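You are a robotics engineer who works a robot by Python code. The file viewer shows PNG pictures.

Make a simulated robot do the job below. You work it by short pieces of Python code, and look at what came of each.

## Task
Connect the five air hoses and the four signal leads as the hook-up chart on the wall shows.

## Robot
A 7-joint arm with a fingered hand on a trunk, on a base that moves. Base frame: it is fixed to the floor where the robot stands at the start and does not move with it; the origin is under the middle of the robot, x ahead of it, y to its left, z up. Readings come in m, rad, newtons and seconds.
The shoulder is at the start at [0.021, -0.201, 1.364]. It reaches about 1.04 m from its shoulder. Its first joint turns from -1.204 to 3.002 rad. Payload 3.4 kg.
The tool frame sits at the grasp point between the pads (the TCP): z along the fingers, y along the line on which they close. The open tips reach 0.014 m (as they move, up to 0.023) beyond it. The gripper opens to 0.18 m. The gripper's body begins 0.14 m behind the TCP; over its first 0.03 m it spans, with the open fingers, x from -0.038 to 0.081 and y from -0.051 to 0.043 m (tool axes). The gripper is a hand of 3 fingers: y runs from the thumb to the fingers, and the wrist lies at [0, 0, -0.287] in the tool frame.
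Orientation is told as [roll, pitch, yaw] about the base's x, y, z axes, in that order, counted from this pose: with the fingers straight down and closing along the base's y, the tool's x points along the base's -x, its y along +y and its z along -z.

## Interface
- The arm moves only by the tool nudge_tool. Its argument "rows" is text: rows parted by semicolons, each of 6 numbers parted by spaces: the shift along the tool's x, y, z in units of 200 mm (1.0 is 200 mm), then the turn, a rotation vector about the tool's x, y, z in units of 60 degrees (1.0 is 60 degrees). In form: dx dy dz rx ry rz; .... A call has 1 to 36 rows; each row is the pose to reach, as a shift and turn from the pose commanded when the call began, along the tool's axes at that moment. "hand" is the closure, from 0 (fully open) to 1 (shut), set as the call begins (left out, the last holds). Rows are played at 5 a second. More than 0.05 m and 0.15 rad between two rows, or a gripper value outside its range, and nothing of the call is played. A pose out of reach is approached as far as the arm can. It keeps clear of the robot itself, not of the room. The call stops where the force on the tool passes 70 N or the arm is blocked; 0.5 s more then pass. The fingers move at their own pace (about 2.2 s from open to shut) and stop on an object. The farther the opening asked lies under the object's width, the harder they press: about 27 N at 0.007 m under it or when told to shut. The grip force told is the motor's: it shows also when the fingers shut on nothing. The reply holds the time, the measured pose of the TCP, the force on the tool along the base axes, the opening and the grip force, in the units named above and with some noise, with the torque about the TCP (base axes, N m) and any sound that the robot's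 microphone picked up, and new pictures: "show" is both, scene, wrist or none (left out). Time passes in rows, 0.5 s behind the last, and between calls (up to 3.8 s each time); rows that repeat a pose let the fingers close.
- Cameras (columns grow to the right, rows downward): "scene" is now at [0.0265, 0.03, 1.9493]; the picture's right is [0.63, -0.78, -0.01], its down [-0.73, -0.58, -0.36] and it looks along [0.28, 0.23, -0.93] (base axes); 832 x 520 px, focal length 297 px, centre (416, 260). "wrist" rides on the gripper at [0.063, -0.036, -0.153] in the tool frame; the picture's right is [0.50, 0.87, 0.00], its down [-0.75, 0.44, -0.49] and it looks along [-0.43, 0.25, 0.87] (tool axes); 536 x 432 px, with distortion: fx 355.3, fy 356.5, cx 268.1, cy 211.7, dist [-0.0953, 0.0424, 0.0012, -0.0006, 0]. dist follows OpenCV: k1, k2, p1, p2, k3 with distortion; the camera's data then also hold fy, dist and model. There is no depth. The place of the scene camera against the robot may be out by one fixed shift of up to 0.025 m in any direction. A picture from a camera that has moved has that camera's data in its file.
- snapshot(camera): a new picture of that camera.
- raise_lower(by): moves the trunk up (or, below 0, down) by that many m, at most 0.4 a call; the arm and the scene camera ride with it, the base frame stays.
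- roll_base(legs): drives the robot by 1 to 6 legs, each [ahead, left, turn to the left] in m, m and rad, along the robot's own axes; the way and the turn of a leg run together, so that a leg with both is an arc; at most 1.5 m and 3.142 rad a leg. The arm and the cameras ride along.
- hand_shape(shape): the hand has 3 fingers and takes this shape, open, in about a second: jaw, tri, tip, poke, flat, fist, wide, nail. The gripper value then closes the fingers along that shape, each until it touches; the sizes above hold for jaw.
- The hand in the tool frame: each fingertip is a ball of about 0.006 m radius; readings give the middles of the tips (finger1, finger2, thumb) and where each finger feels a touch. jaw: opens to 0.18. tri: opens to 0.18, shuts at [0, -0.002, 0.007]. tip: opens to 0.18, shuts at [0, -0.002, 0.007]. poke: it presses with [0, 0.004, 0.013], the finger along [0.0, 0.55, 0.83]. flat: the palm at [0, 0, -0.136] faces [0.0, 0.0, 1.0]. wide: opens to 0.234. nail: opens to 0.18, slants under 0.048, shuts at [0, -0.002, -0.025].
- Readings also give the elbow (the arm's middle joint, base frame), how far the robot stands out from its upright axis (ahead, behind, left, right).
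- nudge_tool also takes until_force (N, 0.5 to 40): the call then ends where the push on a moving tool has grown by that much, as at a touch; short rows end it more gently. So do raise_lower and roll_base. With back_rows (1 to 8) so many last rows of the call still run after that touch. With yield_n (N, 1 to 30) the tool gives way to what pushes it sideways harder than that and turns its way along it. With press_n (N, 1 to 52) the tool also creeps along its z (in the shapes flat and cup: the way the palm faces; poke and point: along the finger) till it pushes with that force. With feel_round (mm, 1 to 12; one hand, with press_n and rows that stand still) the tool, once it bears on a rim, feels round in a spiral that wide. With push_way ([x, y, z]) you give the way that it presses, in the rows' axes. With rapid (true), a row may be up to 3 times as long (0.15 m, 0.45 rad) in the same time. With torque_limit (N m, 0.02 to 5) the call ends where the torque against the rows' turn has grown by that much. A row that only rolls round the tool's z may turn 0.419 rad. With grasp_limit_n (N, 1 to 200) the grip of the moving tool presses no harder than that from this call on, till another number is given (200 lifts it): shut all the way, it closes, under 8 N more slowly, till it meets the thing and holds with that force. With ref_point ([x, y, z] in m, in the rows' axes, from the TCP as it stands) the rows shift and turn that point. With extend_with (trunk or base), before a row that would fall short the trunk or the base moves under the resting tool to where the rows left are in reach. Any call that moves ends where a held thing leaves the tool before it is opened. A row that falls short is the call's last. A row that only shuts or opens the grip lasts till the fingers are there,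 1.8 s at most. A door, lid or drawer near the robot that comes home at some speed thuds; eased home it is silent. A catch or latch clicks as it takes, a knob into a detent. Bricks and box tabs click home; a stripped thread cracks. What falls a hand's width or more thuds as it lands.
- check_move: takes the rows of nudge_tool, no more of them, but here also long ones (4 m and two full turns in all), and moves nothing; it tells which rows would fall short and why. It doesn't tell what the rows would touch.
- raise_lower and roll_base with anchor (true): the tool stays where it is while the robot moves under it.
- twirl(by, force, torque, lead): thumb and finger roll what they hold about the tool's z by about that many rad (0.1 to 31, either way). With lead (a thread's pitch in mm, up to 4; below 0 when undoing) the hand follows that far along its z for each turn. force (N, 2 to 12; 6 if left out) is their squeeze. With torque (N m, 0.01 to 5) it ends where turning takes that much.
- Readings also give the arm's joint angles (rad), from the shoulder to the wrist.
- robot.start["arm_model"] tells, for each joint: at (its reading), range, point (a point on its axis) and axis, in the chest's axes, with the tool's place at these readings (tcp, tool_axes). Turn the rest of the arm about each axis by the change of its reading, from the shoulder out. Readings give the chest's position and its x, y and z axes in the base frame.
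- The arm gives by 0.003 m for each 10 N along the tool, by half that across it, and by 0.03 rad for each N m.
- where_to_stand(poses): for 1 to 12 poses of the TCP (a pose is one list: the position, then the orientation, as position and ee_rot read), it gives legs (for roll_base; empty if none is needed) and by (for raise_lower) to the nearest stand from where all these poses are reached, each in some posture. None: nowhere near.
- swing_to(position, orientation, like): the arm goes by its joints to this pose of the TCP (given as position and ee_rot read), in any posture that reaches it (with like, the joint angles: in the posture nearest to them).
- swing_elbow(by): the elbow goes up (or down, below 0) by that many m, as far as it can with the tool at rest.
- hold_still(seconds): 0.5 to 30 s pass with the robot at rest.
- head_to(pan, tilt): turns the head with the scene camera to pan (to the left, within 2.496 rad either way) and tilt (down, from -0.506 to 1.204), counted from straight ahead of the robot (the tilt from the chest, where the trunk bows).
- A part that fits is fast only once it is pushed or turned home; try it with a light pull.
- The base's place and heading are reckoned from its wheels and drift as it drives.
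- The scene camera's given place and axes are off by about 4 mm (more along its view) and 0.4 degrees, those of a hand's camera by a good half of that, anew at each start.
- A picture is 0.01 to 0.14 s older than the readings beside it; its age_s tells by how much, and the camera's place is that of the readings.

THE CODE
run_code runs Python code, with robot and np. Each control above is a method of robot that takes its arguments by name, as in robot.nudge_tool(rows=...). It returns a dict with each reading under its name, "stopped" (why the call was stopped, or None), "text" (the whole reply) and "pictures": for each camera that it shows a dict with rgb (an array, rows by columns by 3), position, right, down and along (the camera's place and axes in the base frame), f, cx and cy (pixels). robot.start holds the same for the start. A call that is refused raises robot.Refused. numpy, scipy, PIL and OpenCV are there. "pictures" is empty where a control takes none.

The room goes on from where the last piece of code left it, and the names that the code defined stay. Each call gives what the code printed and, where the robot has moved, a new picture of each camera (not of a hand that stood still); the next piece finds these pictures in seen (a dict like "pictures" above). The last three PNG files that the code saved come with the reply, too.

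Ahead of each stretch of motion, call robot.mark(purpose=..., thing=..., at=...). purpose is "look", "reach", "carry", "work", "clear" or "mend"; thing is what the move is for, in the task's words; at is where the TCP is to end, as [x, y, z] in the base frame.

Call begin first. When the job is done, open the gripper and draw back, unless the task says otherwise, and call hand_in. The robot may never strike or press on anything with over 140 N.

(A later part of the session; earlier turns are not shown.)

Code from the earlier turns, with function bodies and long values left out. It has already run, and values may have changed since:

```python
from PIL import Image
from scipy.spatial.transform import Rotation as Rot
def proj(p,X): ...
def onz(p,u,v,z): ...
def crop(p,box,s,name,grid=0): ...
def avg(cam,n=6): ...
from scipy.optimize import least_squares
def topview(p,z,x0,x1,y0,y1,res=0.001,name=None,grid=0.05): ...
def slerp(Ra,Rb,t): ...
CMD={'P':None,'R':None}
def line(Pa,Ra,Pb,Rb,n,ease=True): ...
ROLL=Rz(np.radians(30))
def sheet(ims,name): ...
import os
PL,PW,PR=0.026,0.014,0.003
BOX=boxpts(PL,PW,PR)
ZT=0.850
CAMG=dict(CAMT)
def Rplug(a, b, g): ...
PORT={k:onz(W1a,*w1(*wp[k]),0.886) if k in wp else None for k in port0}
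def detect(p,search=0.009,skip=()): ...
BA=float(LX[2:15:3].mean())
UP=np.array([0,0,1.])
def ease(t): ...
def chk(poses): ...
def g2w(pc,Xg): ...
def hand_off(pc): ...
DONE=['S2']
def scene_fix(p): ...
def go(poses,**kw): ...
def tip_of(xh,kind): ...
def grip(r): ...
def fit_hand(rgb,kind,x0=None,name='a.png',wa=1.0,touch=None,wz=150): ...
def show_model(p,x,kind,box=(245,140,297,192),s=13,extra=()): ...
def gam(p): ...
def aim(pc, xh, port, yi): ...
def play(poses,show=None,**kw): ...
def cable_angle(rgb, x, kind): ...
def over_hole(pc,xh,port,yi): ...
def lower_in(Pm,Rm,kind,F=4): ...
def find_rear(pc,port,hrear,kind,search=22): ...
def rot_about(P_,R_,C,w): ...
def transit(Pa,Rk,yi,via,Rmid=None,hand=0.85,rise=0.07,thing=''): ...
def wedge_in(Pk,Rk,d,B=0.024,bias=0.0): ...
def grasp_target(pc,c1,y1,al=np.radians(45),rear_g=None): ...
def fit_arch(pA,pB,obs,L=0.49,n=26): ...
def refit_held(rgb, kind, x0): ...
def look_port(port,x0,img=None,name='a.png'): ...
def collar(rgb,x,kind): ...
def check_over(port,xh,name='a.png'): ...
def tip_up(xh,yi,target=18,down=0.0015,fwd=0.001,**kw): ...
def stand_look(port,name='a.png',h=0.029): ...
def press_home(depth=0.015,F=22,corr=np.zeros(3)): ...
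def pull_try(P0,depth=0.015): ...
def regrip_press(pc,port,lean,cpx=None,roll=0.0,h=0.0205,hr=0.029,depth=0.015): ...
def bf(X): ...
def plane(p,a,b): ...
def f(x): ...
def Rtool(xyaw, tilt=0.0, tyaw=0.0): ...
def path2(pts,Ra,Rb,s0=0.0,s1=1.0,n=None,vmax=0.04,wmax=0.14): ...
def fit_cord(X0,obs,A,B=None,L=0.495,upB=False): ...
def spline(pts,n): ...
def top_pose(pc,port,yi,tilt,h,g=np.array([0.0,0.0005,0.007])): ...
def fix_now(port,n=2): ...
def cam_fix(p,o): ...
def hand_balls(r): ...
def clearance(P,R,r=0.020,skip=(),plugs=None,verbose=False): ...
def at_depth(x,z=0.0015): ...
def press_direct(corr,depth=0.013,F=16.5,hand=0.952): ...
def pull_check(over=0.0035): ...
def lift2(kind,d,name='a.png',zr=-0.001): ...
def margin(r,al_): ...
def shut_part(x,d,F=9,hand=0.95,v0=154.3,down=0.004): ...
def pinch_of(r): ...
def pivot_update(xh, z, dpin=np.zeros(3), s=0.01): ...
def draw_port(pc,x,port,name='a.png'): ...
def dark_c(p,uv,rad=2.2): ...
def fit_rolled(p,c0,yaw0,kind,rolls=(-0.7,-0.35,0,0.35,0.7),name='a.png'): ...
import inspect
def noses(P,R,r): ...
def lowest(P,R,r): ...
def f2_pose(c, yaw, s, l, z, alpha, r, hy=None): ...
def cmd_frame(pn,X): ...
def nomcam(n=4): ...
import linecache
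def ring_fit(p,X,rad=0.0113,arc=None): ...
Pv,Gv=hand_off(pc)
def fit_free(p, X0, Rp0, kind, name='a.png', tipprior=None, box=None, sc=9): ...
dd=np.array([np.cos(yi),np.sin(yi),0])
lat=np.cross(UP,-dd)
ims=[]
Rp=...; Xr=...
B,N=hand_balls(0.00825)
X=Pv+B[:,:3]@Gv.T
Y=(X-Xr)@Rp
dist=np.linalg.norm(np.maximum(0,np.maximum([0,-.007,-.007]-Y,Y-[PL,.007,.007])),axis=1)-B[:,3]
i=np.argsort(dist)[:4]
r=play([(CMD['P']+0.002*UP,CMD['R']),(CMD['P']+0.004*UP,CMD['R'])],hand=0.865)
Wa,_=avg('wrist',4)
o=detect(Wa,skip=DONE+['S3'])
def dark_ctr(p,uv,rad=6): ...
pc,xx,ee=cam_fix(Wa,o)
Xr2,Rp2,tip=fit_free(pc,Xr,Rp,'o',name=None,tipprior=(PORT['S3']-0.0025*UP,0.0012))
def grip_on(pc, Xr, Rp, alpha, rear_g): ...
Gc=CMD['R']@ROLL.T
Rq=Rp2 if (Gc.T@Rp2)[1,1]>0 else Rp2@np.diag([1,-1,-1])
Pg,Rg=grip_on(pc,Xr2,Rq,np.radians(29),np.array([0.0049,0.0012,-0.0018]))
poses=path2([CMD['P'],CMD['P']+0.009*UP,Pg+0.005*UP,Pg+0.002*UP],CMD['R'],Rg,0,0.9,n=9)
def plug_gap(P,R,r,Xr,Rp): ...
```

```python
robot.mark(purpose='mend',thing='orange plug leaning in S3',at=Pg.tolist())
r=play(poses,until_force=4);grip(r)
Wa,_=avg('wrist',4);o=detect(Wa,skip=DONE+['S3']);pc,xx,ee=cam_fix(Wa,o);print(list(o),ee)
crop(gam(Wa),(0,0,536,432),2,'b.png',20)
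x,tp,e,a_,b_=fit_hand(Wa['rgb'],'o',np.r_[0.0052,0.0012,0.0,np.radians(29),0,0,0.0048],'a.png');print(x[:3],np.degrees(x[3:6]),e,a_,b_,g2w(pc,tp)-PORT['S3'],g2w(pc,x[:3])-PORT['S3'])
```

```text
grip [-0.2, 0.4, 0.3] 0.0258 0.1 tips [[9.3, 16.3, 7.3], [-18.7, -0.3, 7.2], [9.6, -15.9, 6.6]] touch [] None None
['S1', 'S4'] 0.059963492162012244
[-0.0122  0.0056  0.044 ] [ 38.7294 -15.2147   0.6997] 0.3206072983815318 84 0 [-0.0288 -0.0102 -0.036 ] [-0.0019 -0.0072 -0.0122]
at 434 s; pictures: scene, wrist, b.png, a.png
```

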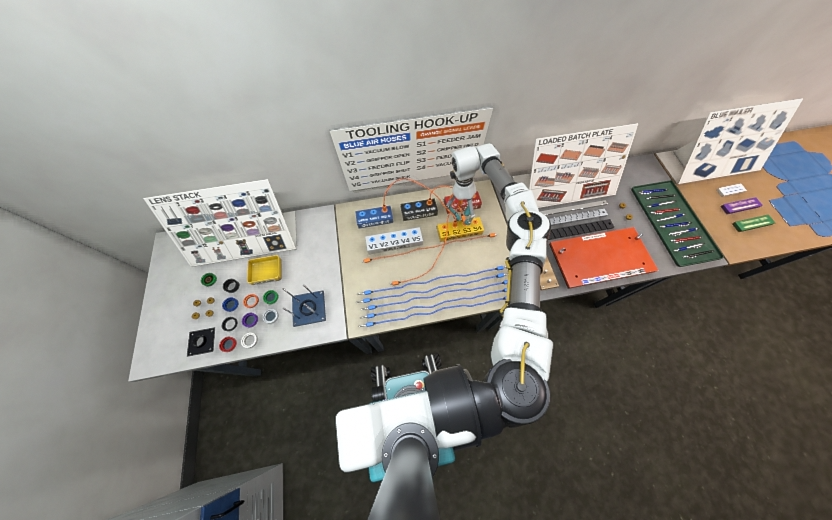

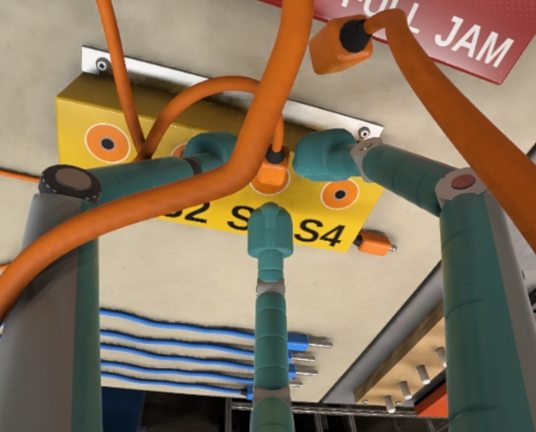

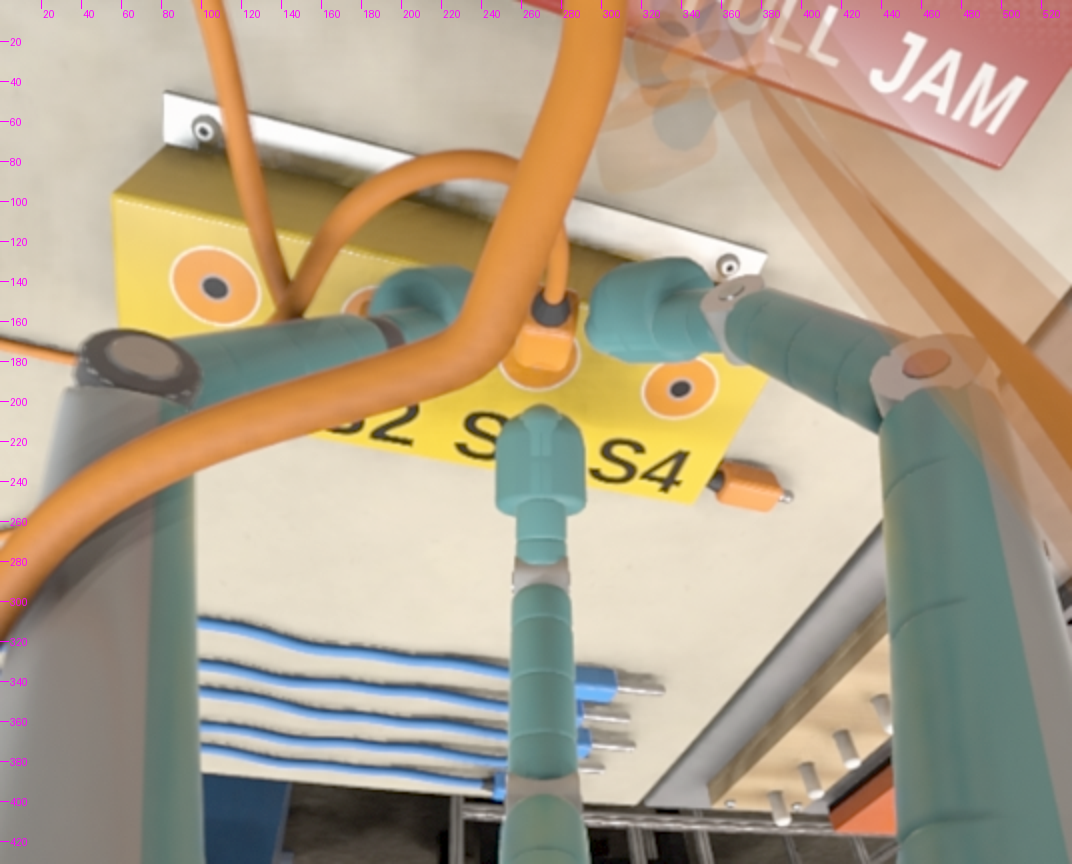

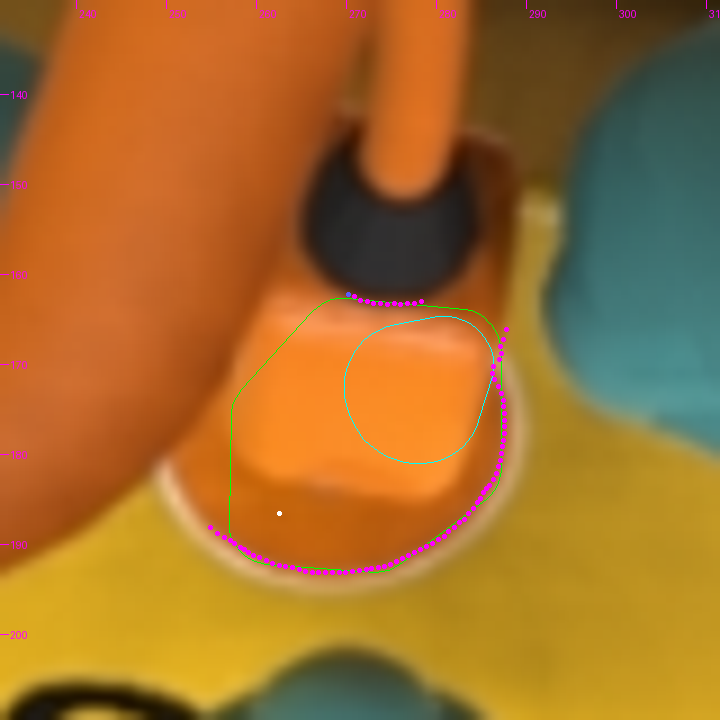

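```python
Wa,_=avg('wrist',4);o=detect(Wa,skip=DONE+['S3']);pc,xx,ee=cam_fix(Wa,o);print(list(o),ee)
Pv,Gv=hand_off(pc);tipg=Gv.T@(PORT['S3']-0.001*UP-Pv);print('hole in hand',tipg,proj(pc,PORT['S3']))
def ray_g(u,v):
    s=least_squares(lambda y:(proj(CAMG,np.r_[y,0.0])[0]-[u,v]),np.zeros(2),x_scale=1e-3).x;w=np.r_[s,0]-CAMG['position'];return w/np.linalg.norm(w)
def pose_from_collar(u,v,tipg,L):
    w=ray_g(u,v);b=(tipg-CAMG['position'])@w;q=tipg-CAMG['position']-b*w
    rear=CAMG['position']+w*(b-np.sqrt(L*L-q@q));ax=(tipg-rear)/L
    return np.r_[rear,np.arctan2(-ax[0],ax[2]),np.arcsin(ax[1]),0.05,0.00482]
x=pose_from_collar(275,153.7,tipg,0.036);z=collar(Wa['rgb'],x,'o');uv=proj(CAMG,x[:3])[0]+z
x=pose_from_collar(*uv,tipg,0.036);print(uv,x[:3],np.degrees(x[3:6]),g2w(pc,x[:3])-PORT['S3'])
show_model(gam(Wa),x,'o',box=(236,126,306,204),s=10).save('a.png');os.remove('t.png')
crop(gam(Wa),(0,0,536,432),2,'b.png',20)
```

```text
['S1', 'S4'] 0.06112890323998954
hole in hand [-0.0095  0.0005  0.0318] [[269.0659 178.4421]]
[276.3775 152.7249] [0.0148 0.0039 0.0055] [42.7928 -5.4035  2.8648] [0.0268 0.0095 0.0211]
at 440 s; pictures: a.png, b.png
```

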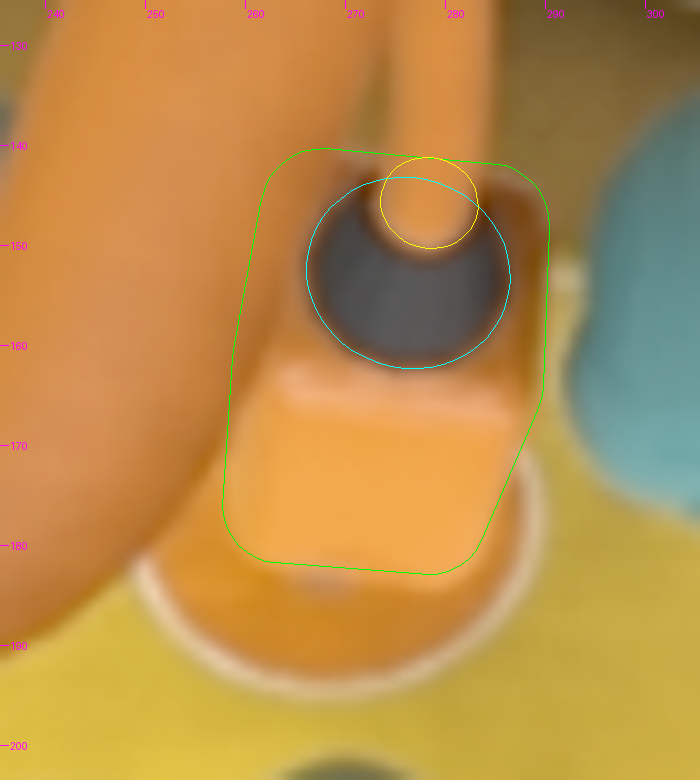

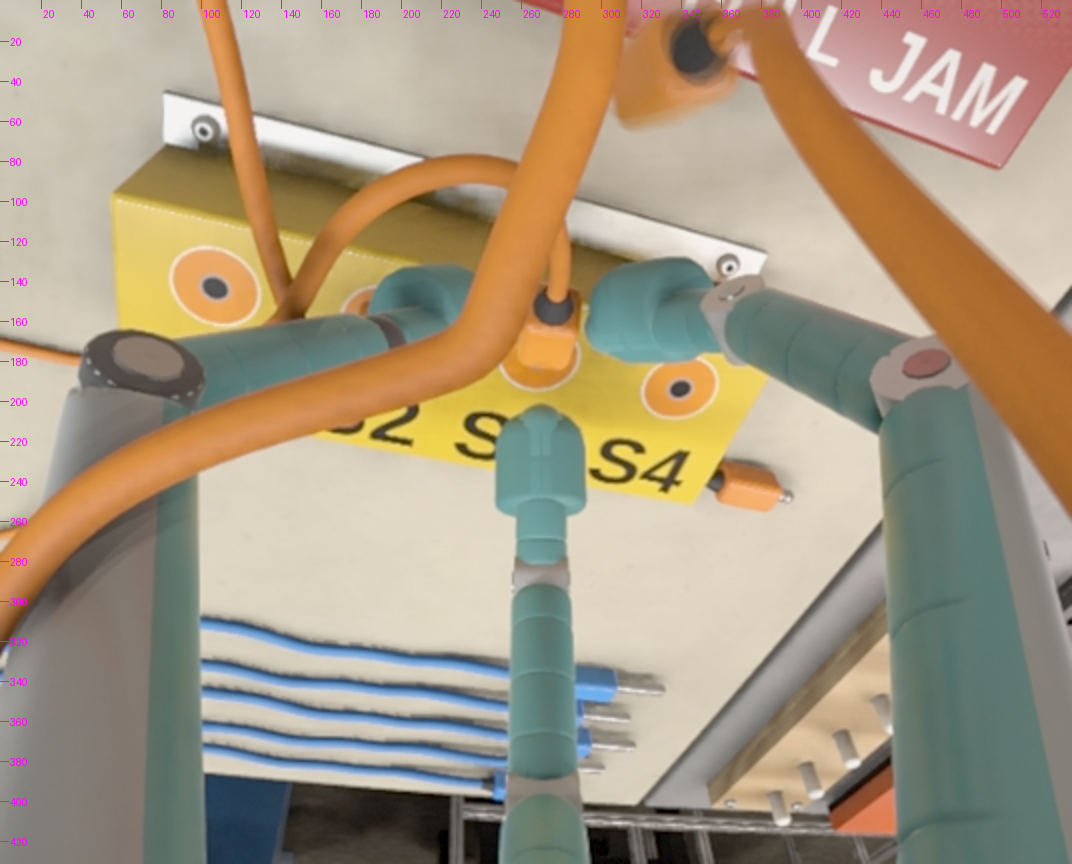

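```python
Xr=g2w(pc,x[:3]);Rp=Gv@Rplug(*x[3:6])
Pg,Rg=grip_on(pc,Xr,Rp,np.radians(35),np.array([0.0064,0.0012,-0.0014]))
poses=line(CMD['P'],CMD['R'],Pg,Rg,4)
print(Pg-PORT['S3'],Rg[:,2],[ (clearance(P,R,0.0185),plug_gap(P,R,0.0185,Xr,Rp)) for P,R in poses])
robot.mark(purpose='mend',thing='orange plug leaning in S3',at=Pg.tolist())
r=go(poses,until_force=4);grip(r)
Wa,_=avg('wrist',3);o=detect(Wa,skip=DONE+['S3']);pc,xx,ee=cam_fix(Wa,o);print(list(o),ee)
Pv,Gv=hand_off(pc);tipg=Gv.T@(PORT['S3']-0.001*UP-Pv)
x=pose_from_collar(*proj(pc,Xr)[0],tipg,0.036);z=collar(Wa['rgb'],x,'o');uv=proj(CAMG,x[:3])[0]+z
x=pose_from_collar(*uv,tipg,0.036);x[5]=0;print(z,x[:3],np.degrees(x[3:6]),g2w(pc,x[:3])-PORT['S3'])
show_model(gam(Wa),x,'o',box=(236,136,306,214),s=10).save('a.png');os.remove('t.png')
```

```text
[0.0217 0.0083 0.0225] [-0.2663 -0.1268 -0.9554] [((0.0032, 'th thimble / S2'), ('f1 thimble', -0.0008)), ((0.0062, 'th thimble / S2'), ('f1 thimble', -0.0001)), ((0.0082, 'th nose / block'), ('f1 thimble', 0.0006)), ((0.0075, 'th nose / block'), ('f1 thimble', 0.001))]
Traceback (most recent call last):
  File "code199", line 7, in <module>
    r=go(poses,until_force=4);grip(r)
  File "code39", line 7, in go
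    if not t.startswith('every'): raise RuntimeError(t)
                                  ^^^^^^^^^^^^^^^^^^^^^
RuntimeError: would fall short: row 4 (row 4: joint 4 at its end (1 is at the shoulder); short by 0.004 m and 0.052 rad; the last pose is in reach with the trunk moved by -0.05 m; with extend_with the robot looks for a place from which the rows are in reach)
at 440 s; pictures: scene, wrist
```

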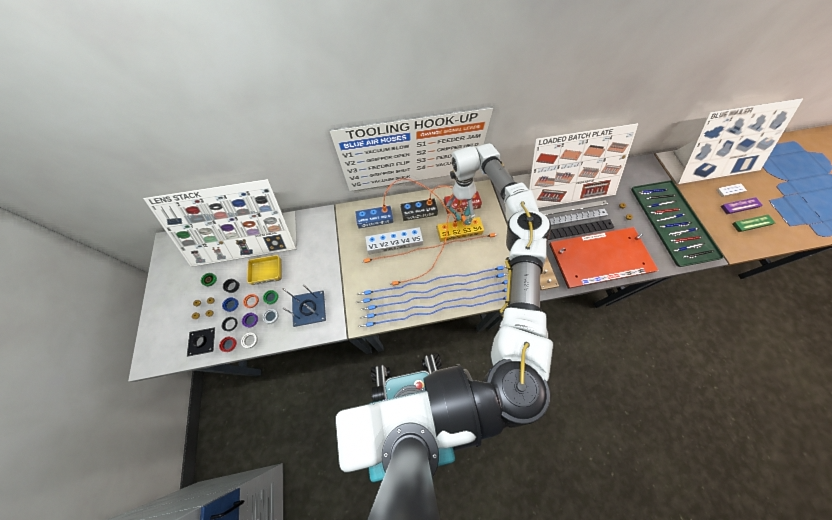

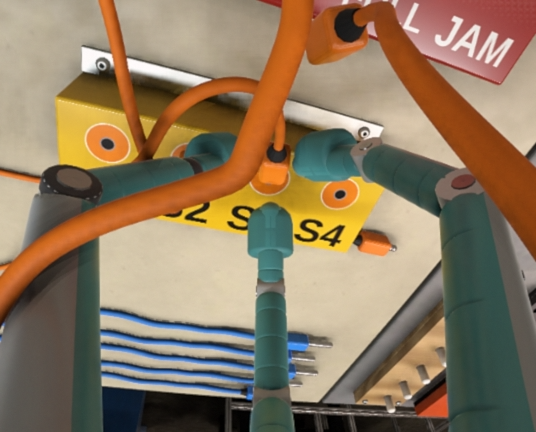

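```python
Pg,Rg=grip_on(pc,Xr,Rp,np.radians(41.5),np.array([0.0080,0.0012,-0.0005]))
poses=line(CMD['P'],CMD['R'],Pg,Rg,3)
print(Pg-PORT['S3'],Rg[:,2],[ (clearance(P,R,0.0185),plug_gap(P,R,0.0185,Xr,Rp)) for P,R in poses])
r=go(poses,until_force=4);grip(r)
Wa,_=avg('wrist',3);o=detect(Wa,skip=DONE+['S3']);pc,xx,ee=cam_fix(Wa,o);print(list(o),ee)
Pv,Gv=hand_off(pc);tipg=Gv.T@(PORT['S3']-0.001*UP-Pv)
x=pose_from_collar(*proj(pc,Xr)[0],tipg,0.036);z=collar(Wa['rgb'],x,'o');uv=proj(CAMG,x[:3])[0]+z
x=pose_from_collar(*uv,tipg,0.036);x[5]=0;print(z,x[:3],np.degrees(x[3:6]),g2w(pc,x[:3])-PORT['S3'])
show_model(gam(Wa),x,'o',box=(236,136,306,214),s=10).save('a.png');os.remove('t.png')
```

```text
[0.0203 0.0079 0.023 ] [-0.161  -0.0946 -0.9823] [((0.0039, 'th thimble / S2'), ('f1 thimble', -0.0005)), ((0.0077, 'th thimble / S2'), ('f1 thimble', 0.0005)), ((0.0085, 'th nose / block'), ('f1 thimble', 0.001))]
grip [-0.3, 0.1, -0.7] 0.0239 0.0 tips [[9.3, 16.3, 7.3], [-18.7, -0.3, 7.2], [9.3, -16.8, 8.4]] touch [] None None
['S4'] 0.009050328788589468
[ 0.876  -3.0746] [0.0097 0.0015 0.0004] [43.7005 -0.6841  0.    ] [0.0278 0.0093 0.02  ]
at 442 s; pictures: scene, wrist, a.png
```

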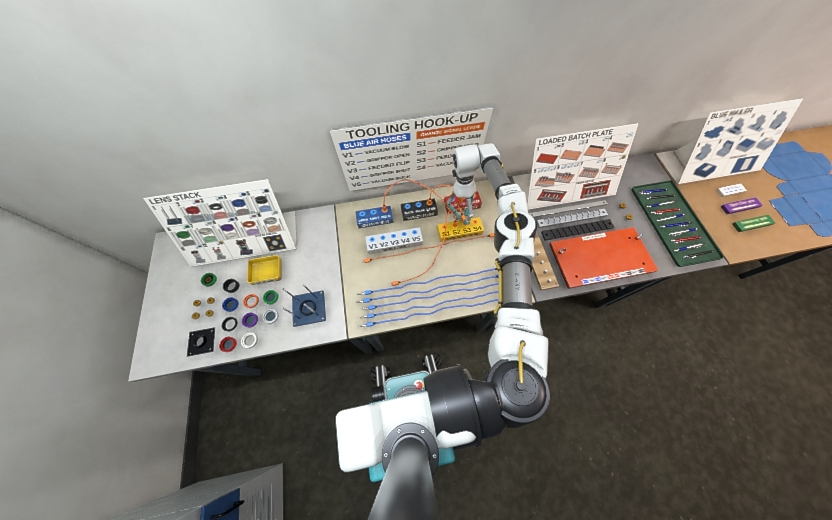

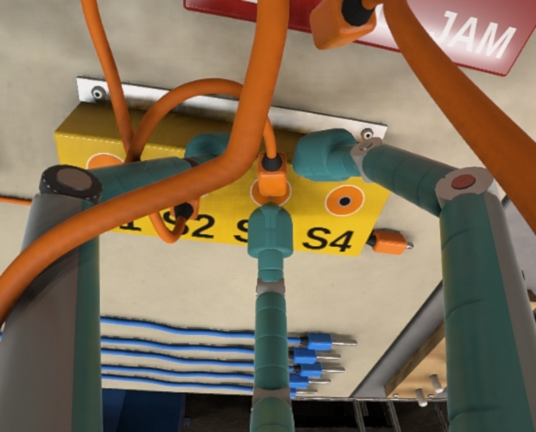

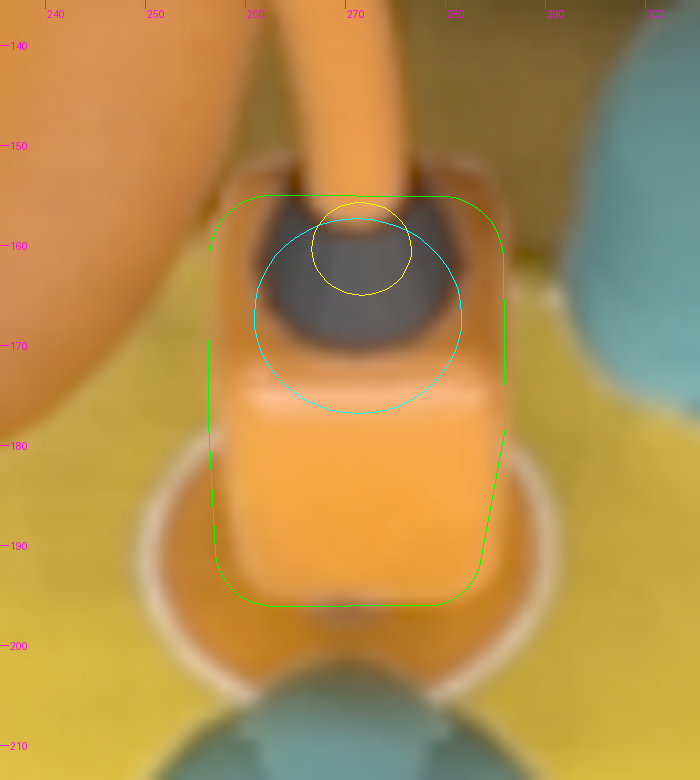

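```python
x=pose_from_collar(271.3,162,tipg+np.array([0.0,0,-0.0005]),0.036);print(x[:3],np.degrees(x[3:6]),g2w(pc,x[:3])-PORT['S3'])
a_=np.array([-np.sin(x[3]),0,np.cos(x[3])]);n_=np.array([np.cos(x[3]),0,np.sin(x[3])])
want=x[:3]+0.0068*a_+0.0025*n_;sh=Gv@((want-np.array([0.00585,0.0012,0.0062]))*[1,0.5,1]);print(sh)
P1=CMD['P']+sh;R_=CMD['R'];print(clearance(P1,R_,0.0185),chk([(P1,R_)]))
r=go([(CMD['P']+0.6*sh,R_),(P1,R_)])
r=play([(P1,R_)]*3,hand=0.96,grasp_limit_n=12);grip(r);print(margin(r,x[3]))
Wa,_=avg('wrist',3);crop(gam(Wa),(220,120,320,220),8,'b.png',10)
```

```text
[0.0116 0.0015 0.0019] [48.0605 -0.6911  2.8648] [0.0293 0.0097 0.0182]
[ 0.0019  0.0003 -0.0025]
(0.0071, 'th nose / block') every row is in reach
grip [0.1, -0.7, -0.2] 0.0105 10.7 tips [[2.7, 11.8, 6.2], [-4.5, -0.3, 5.7], [4.7, -8.1, 6.5]] touch [[2.5, 9.4, 6.0], [-2.7, 0.7, 10.0], [3.6, -5.1, 6.9]] None None
1.2
at 445 s; pictures: scene, wrist, b.png
```

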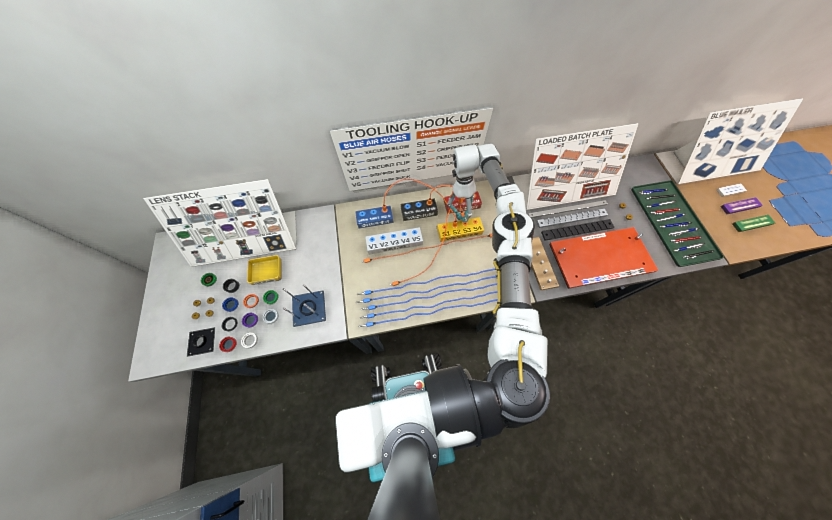

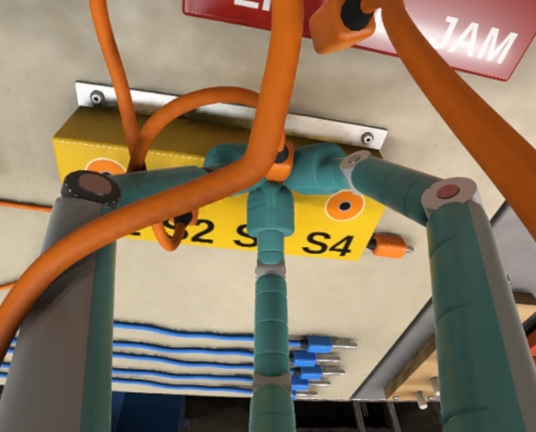

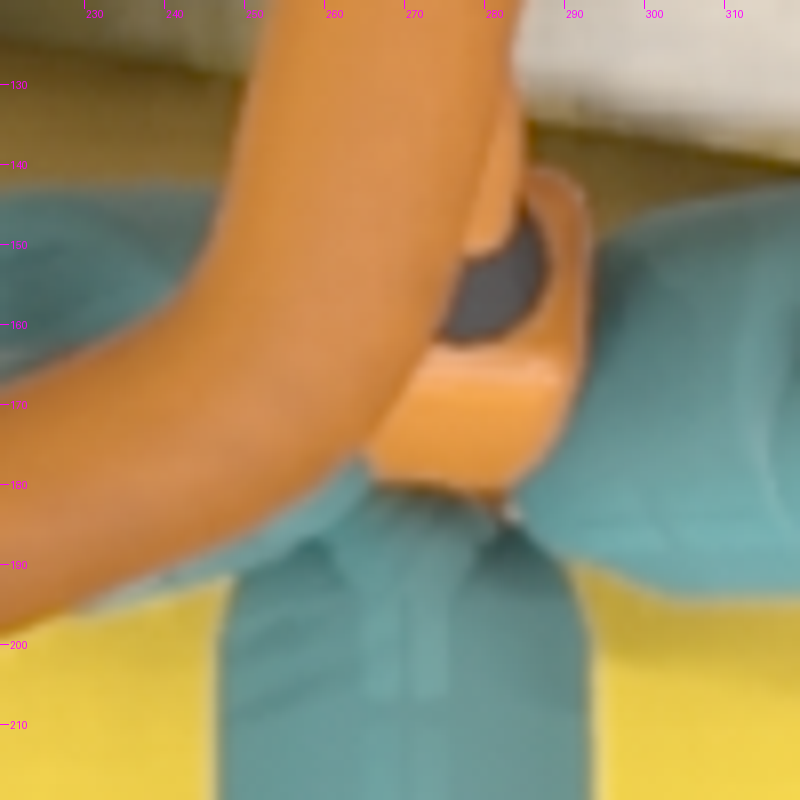

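```python
o=detect(Wa,skip=DONE+['S3']);pc,xx,ee=cam_fix(Wa,o)
x0=np.r_[CAMG['position']+ray_g(277.6,153.2)*0.1635,np.radians(44),np.radians(-3),0.05,0.00482]
z=collar(Wa['rgb'],x0,'o');print(x0[:3],z,list(o));xh=x0
print('tip',g2w(pc,tip_of(xh,'o'))-PORT['S3'])
yi=BA+0.15;port='S3'
xg=xh.copy();xg[3]=np.radians(42)
Pm,Rm=aim(pc,xg,port,yi);tp=tip_of(xg,'o')
T0=CMD['P']+CMD['R']@ROLL.T@tp;T1=Pm+Rm@ROLL.T@tp+0.007*UP;R0_=CMD['R']
poses=[]
for i,t in enumerate(np.linspace(0,1,12)[1:]):
    s=ease(t);R_=slerp(R0_,Rm,s);T=T0+(T1-T0)*s+0.004*UP*np.sin(np.pi*min(1,t*1.0))**0.7
    poses.append((T-R_@ROLL.T@tp,R_))
print(max(Rot.from_matrix(b[1]@a[1].T).magnitude() for a,b in zip(poses[:-1],poses[1:])),[clearance(*p,r=0.010) for p in poses])
robot.mark(purpose='carry',thing='orange signal lead plug to S3',at=Pm.tolist())
r=go(poses);grip(r)
Wa,_=avg('wrist',4);xa,tp,e,n1_,n2_=refit_held(Wa['rgb'],'o',xh);o=detect(Wa,skip=DONE+['S3']);pc,xx,ee=cam_fix(Wa,o);print(list(o),e,n1_,n2_,margin(r,xa[3]))
draw_port(pc,xa,port)
```

```text
[0.0164 0.0043 0.0005] [-0.119  -0.5204] ['S4']
tip [ 0.0078  0.0005 -0.005 ]
0.11045892382841017 [(0.0095, 'th nose / block'), (0.0101, 'th thimble / S2'), (0.0088, 'th thimble / S2'), (0.0084, 'th thimble / S2'), (0.0087, 'th thimble / S2'), (0.0096, 'th thimble / S2 collar'), (0.0107, 'th thimble / S2 collar'), (0.0115, 'th thimble / S2 collar'), (0.0121, 'th thimble / S2 collar'), (0.0124, 'th thimble / S2'), (0.0119, 'th thimble / S2')]
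grip [0.5, 0.2, -0.3] 0.0108 11.8 tips [[0.8, 12.2, 6.3], [-4.5, -0.3, 5.7], [4.5, -6.6, 6.1]] touch [[1.7, 8.8, 6.9], [-2.4, 1.7, 10.1], [4.2, -5.0, 5.9]] None None
['S1', 'FULL', 'JAM'] 0.07017263281537267 41 34 1.9
[0.0156 0.0057 0.0009] [37.7 -3.3  2.2] tip [ 0.0033 -0.0001  0.0075]
at 450 s; pictures: scene, wrist, a.png
```

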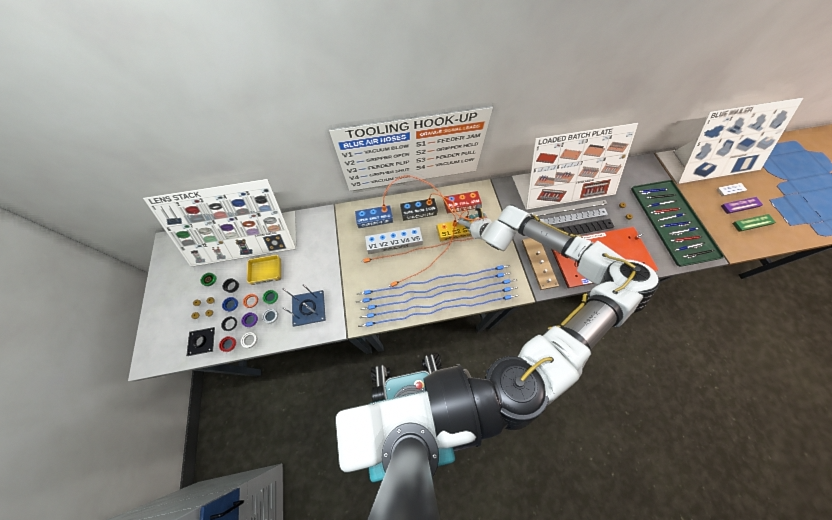

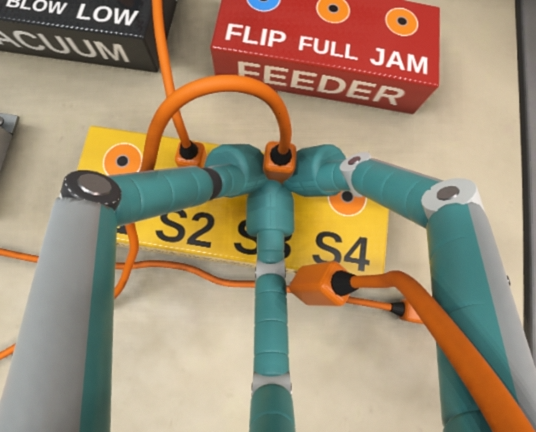

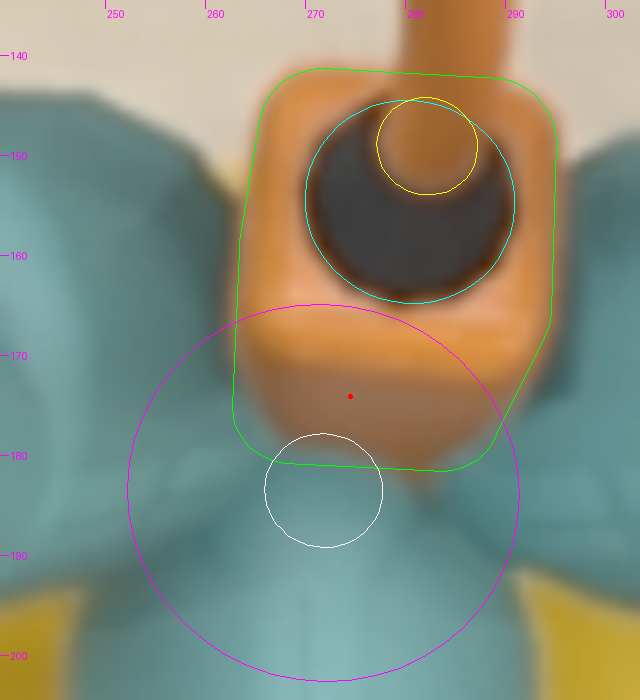

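```python
xh=xa.copy();xh[3]=np.radians(39.3);xh[4]=np.radians(-4.8)
Pm,Rm=aim(pc,xh,port,yi);print(Pm-CMD['P'],np.degrees(Rot.from_matrix(Rm@CMD['R'].T).magnitude()))
robot.mark(purpose='work',thing='put the orange plug into S3',at=(Pm-0.006*UP).tolist())
r=play([(Pm+0.005*UP,Rm),(Pm+0.004*UP,Rm)]);err,z,o,pc=check_over(port,xh,'b.png')
pin0=pinch_of(r)
r,dep=lower_in(Pm-np.r_[err[:2],0]*0.8,Rm,'o',3)
pc,o=fix_now(port,3);z=collar(pc['rgb'],xh,'o');print(z,list(o));xa=pivot_update(xh,z,0.6*(pinch_of(r)-pin0));draw_port(pc,xa,port);print('rear',g2w(pc,xa[:3])-PORT[port],'margin',margin(r,xa[3]))
```

```text
[-0.0012  0.0006 -0.007 ] 3.2348956871481986
over hole: err [0.001  0.0003 0.0025] collar shift px [-0.02  0.08] ports ['S1', 'JAM'] 0.01
depth 0.0127 lat [-0.0016 -0.0018]
grip [-0.3, -0.1, -0.4] 0.0109 12.4 tips [[0.8, 12.2, 6.3], [-2.4, -0.2, 4.2], [4.5, -6.6, 6.1]] touch [[0.7, 9.9, 6.4], [0.3, 2.3, 9.5], [3.6, -3.6, 6.1]] stopped in row 9: the force on the tool changed by as much as was asked; the commanded pose now lies on the row's line, as far along as the tool got None
[0.8822 4.8385] ['S1']
[ 0.0138  0.0061 -0.0006] [26.1 -7.1  2.2] tip [ 0.0043  0.002  -0.0118]
rear [-0.0033 -0.0016  0.0232] margin 0.3
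at 454 s; pictures: scene, wrist, b.png, a.png
```

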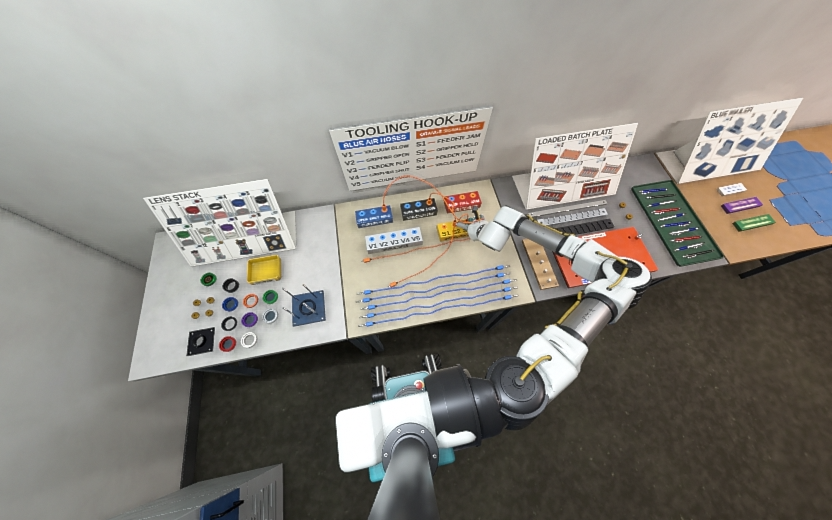

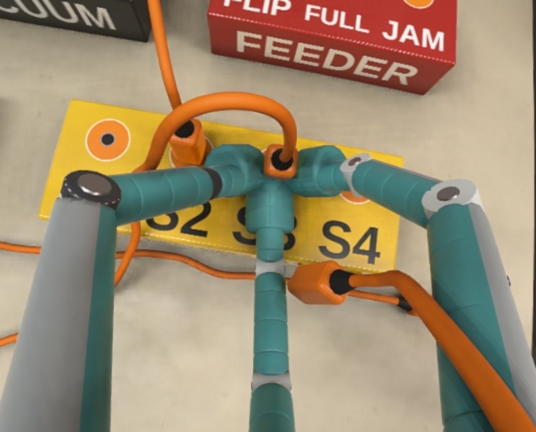

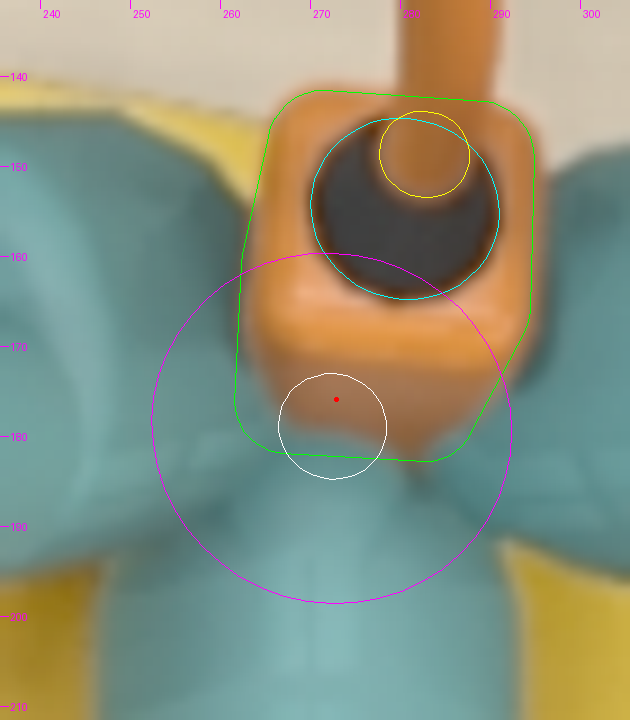

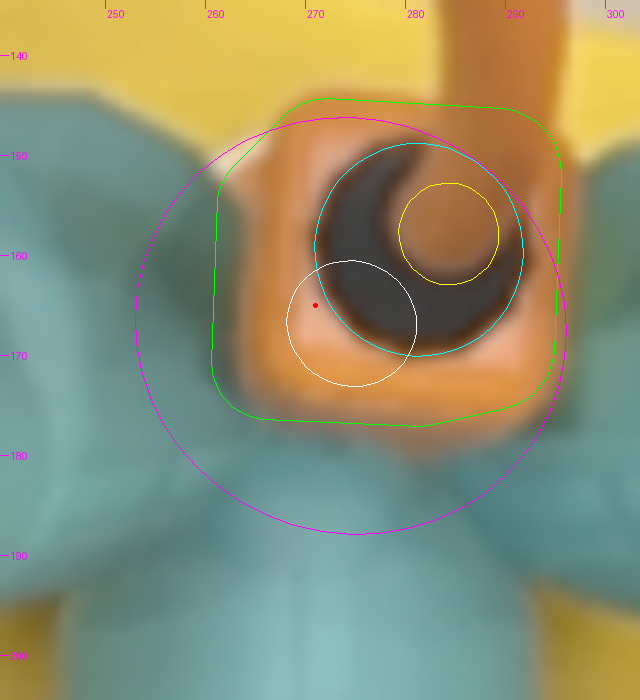

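```python
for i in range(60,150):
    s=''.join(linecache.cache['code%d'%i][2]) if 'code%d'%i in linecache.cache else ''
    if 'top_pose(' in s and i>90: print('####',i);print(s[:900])
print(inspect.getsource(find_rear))
P0=CMD['P'].copy();R_=CMD['R'];dd=np.array([np.cos(yi),np.sin(yi),0])
robot.mark(purpose='work',thing='press the orange plug home in S3',at=(P0+0.012*UP).tolist())
r=play([(P0+0.002*UP+0.001*dd,R_),(P0+0.006*UP+0.002*dd,R_),(P0+0.009*UP+0.002*dd,R_)],hand=0.885);grip(r)
pc,o=fix_now(port,3);crop(gam(pc),(200,100,340,230),7,'a.png',10)
```

```text
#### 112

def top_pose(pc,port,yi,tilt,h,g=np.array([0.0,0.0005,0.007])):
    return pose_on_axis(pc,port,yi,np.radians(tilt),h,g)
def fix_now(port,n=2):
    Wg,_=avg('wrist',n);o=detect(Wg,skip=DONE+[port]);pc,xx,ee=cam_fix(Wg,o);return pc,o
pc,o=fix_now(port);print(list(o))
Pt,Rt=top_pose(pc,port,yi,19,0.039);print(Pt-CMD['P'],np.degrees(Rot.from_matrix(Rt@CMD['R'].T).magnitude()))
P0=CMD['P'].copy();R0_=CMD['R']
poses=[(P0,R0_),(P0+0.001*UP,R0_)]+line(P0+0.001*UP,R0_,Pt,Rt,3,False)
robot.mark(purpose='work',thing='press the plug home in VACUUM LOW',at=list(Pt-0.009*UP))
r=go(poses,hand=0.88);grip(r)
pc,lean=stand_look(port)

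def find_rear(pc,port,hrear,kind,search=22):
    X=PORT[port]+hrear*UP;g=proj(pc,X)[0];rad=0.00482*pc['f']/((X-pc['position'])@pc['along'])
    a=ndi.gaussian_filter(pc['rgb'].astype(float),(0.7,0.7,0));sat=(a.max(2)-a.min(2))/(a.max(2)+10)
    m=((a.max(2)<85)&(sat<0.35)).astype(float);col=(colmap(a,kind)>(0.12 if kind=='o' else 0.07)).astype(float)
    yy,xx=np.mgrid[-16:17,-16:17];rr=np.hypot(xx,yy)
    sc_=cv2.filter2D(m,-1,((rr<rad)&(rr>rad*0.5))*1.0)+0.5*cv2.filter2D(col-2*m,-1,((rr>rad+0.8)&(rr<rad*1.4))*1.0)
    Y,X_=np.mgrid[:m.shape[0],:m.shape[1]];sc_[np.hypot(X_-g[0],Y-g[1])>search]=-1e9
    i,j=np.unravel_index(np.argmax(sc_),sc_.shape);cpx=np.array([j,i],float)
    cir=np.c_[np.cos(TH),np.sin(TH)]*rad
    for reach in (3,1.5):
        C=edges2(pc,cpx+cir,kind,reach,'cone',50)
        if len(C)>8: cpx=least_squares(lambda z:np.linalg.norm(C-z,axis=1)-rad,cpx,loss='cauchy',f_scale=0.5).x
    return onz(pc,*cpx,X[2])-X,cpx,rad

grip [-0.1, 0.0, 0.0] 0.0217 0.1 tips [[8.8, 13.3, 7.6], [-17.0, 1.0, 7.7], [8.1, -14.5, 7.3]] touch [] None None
at 456 s; pictures: scene, wrist, a.png
```

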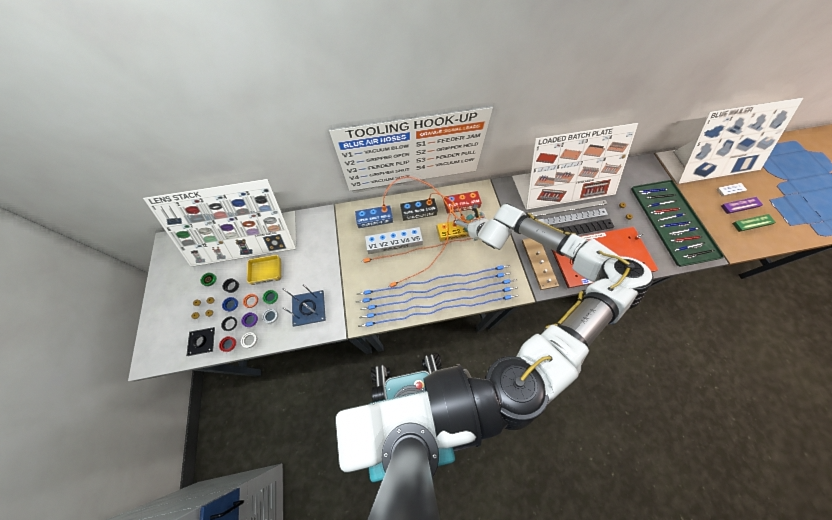

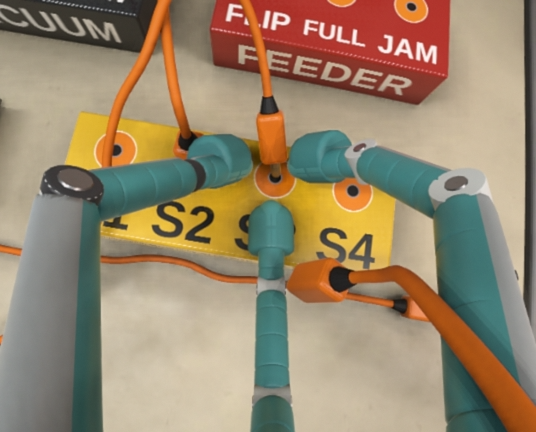

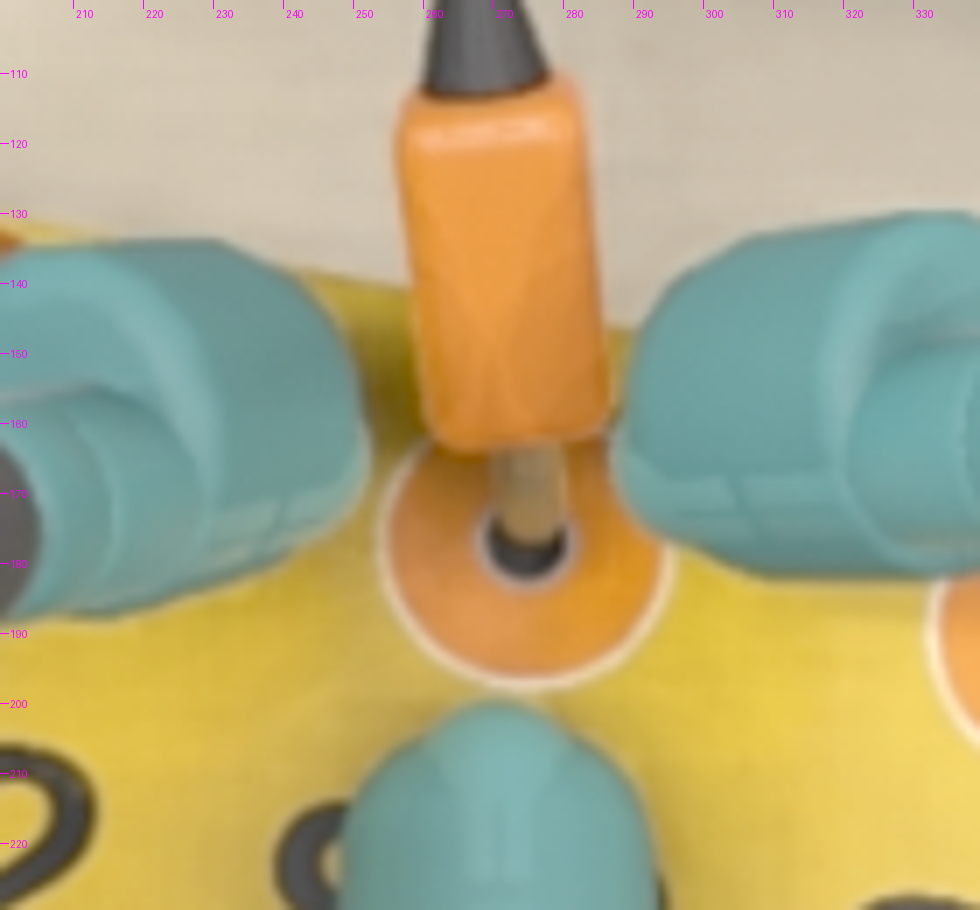

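```python
Sx,_=avg('scene',6);S_=scene_fix(Sx);print(S_.get('n'))
crop(gam(Sx),(440,130,660,310),5.5,'a.png',10)
topview(S_,ZT,0.3,1.1,-0.55,0.55,res=0.001,name='b.png')
```

```text
12
at 456 s; pictures: a.png, b.png
```

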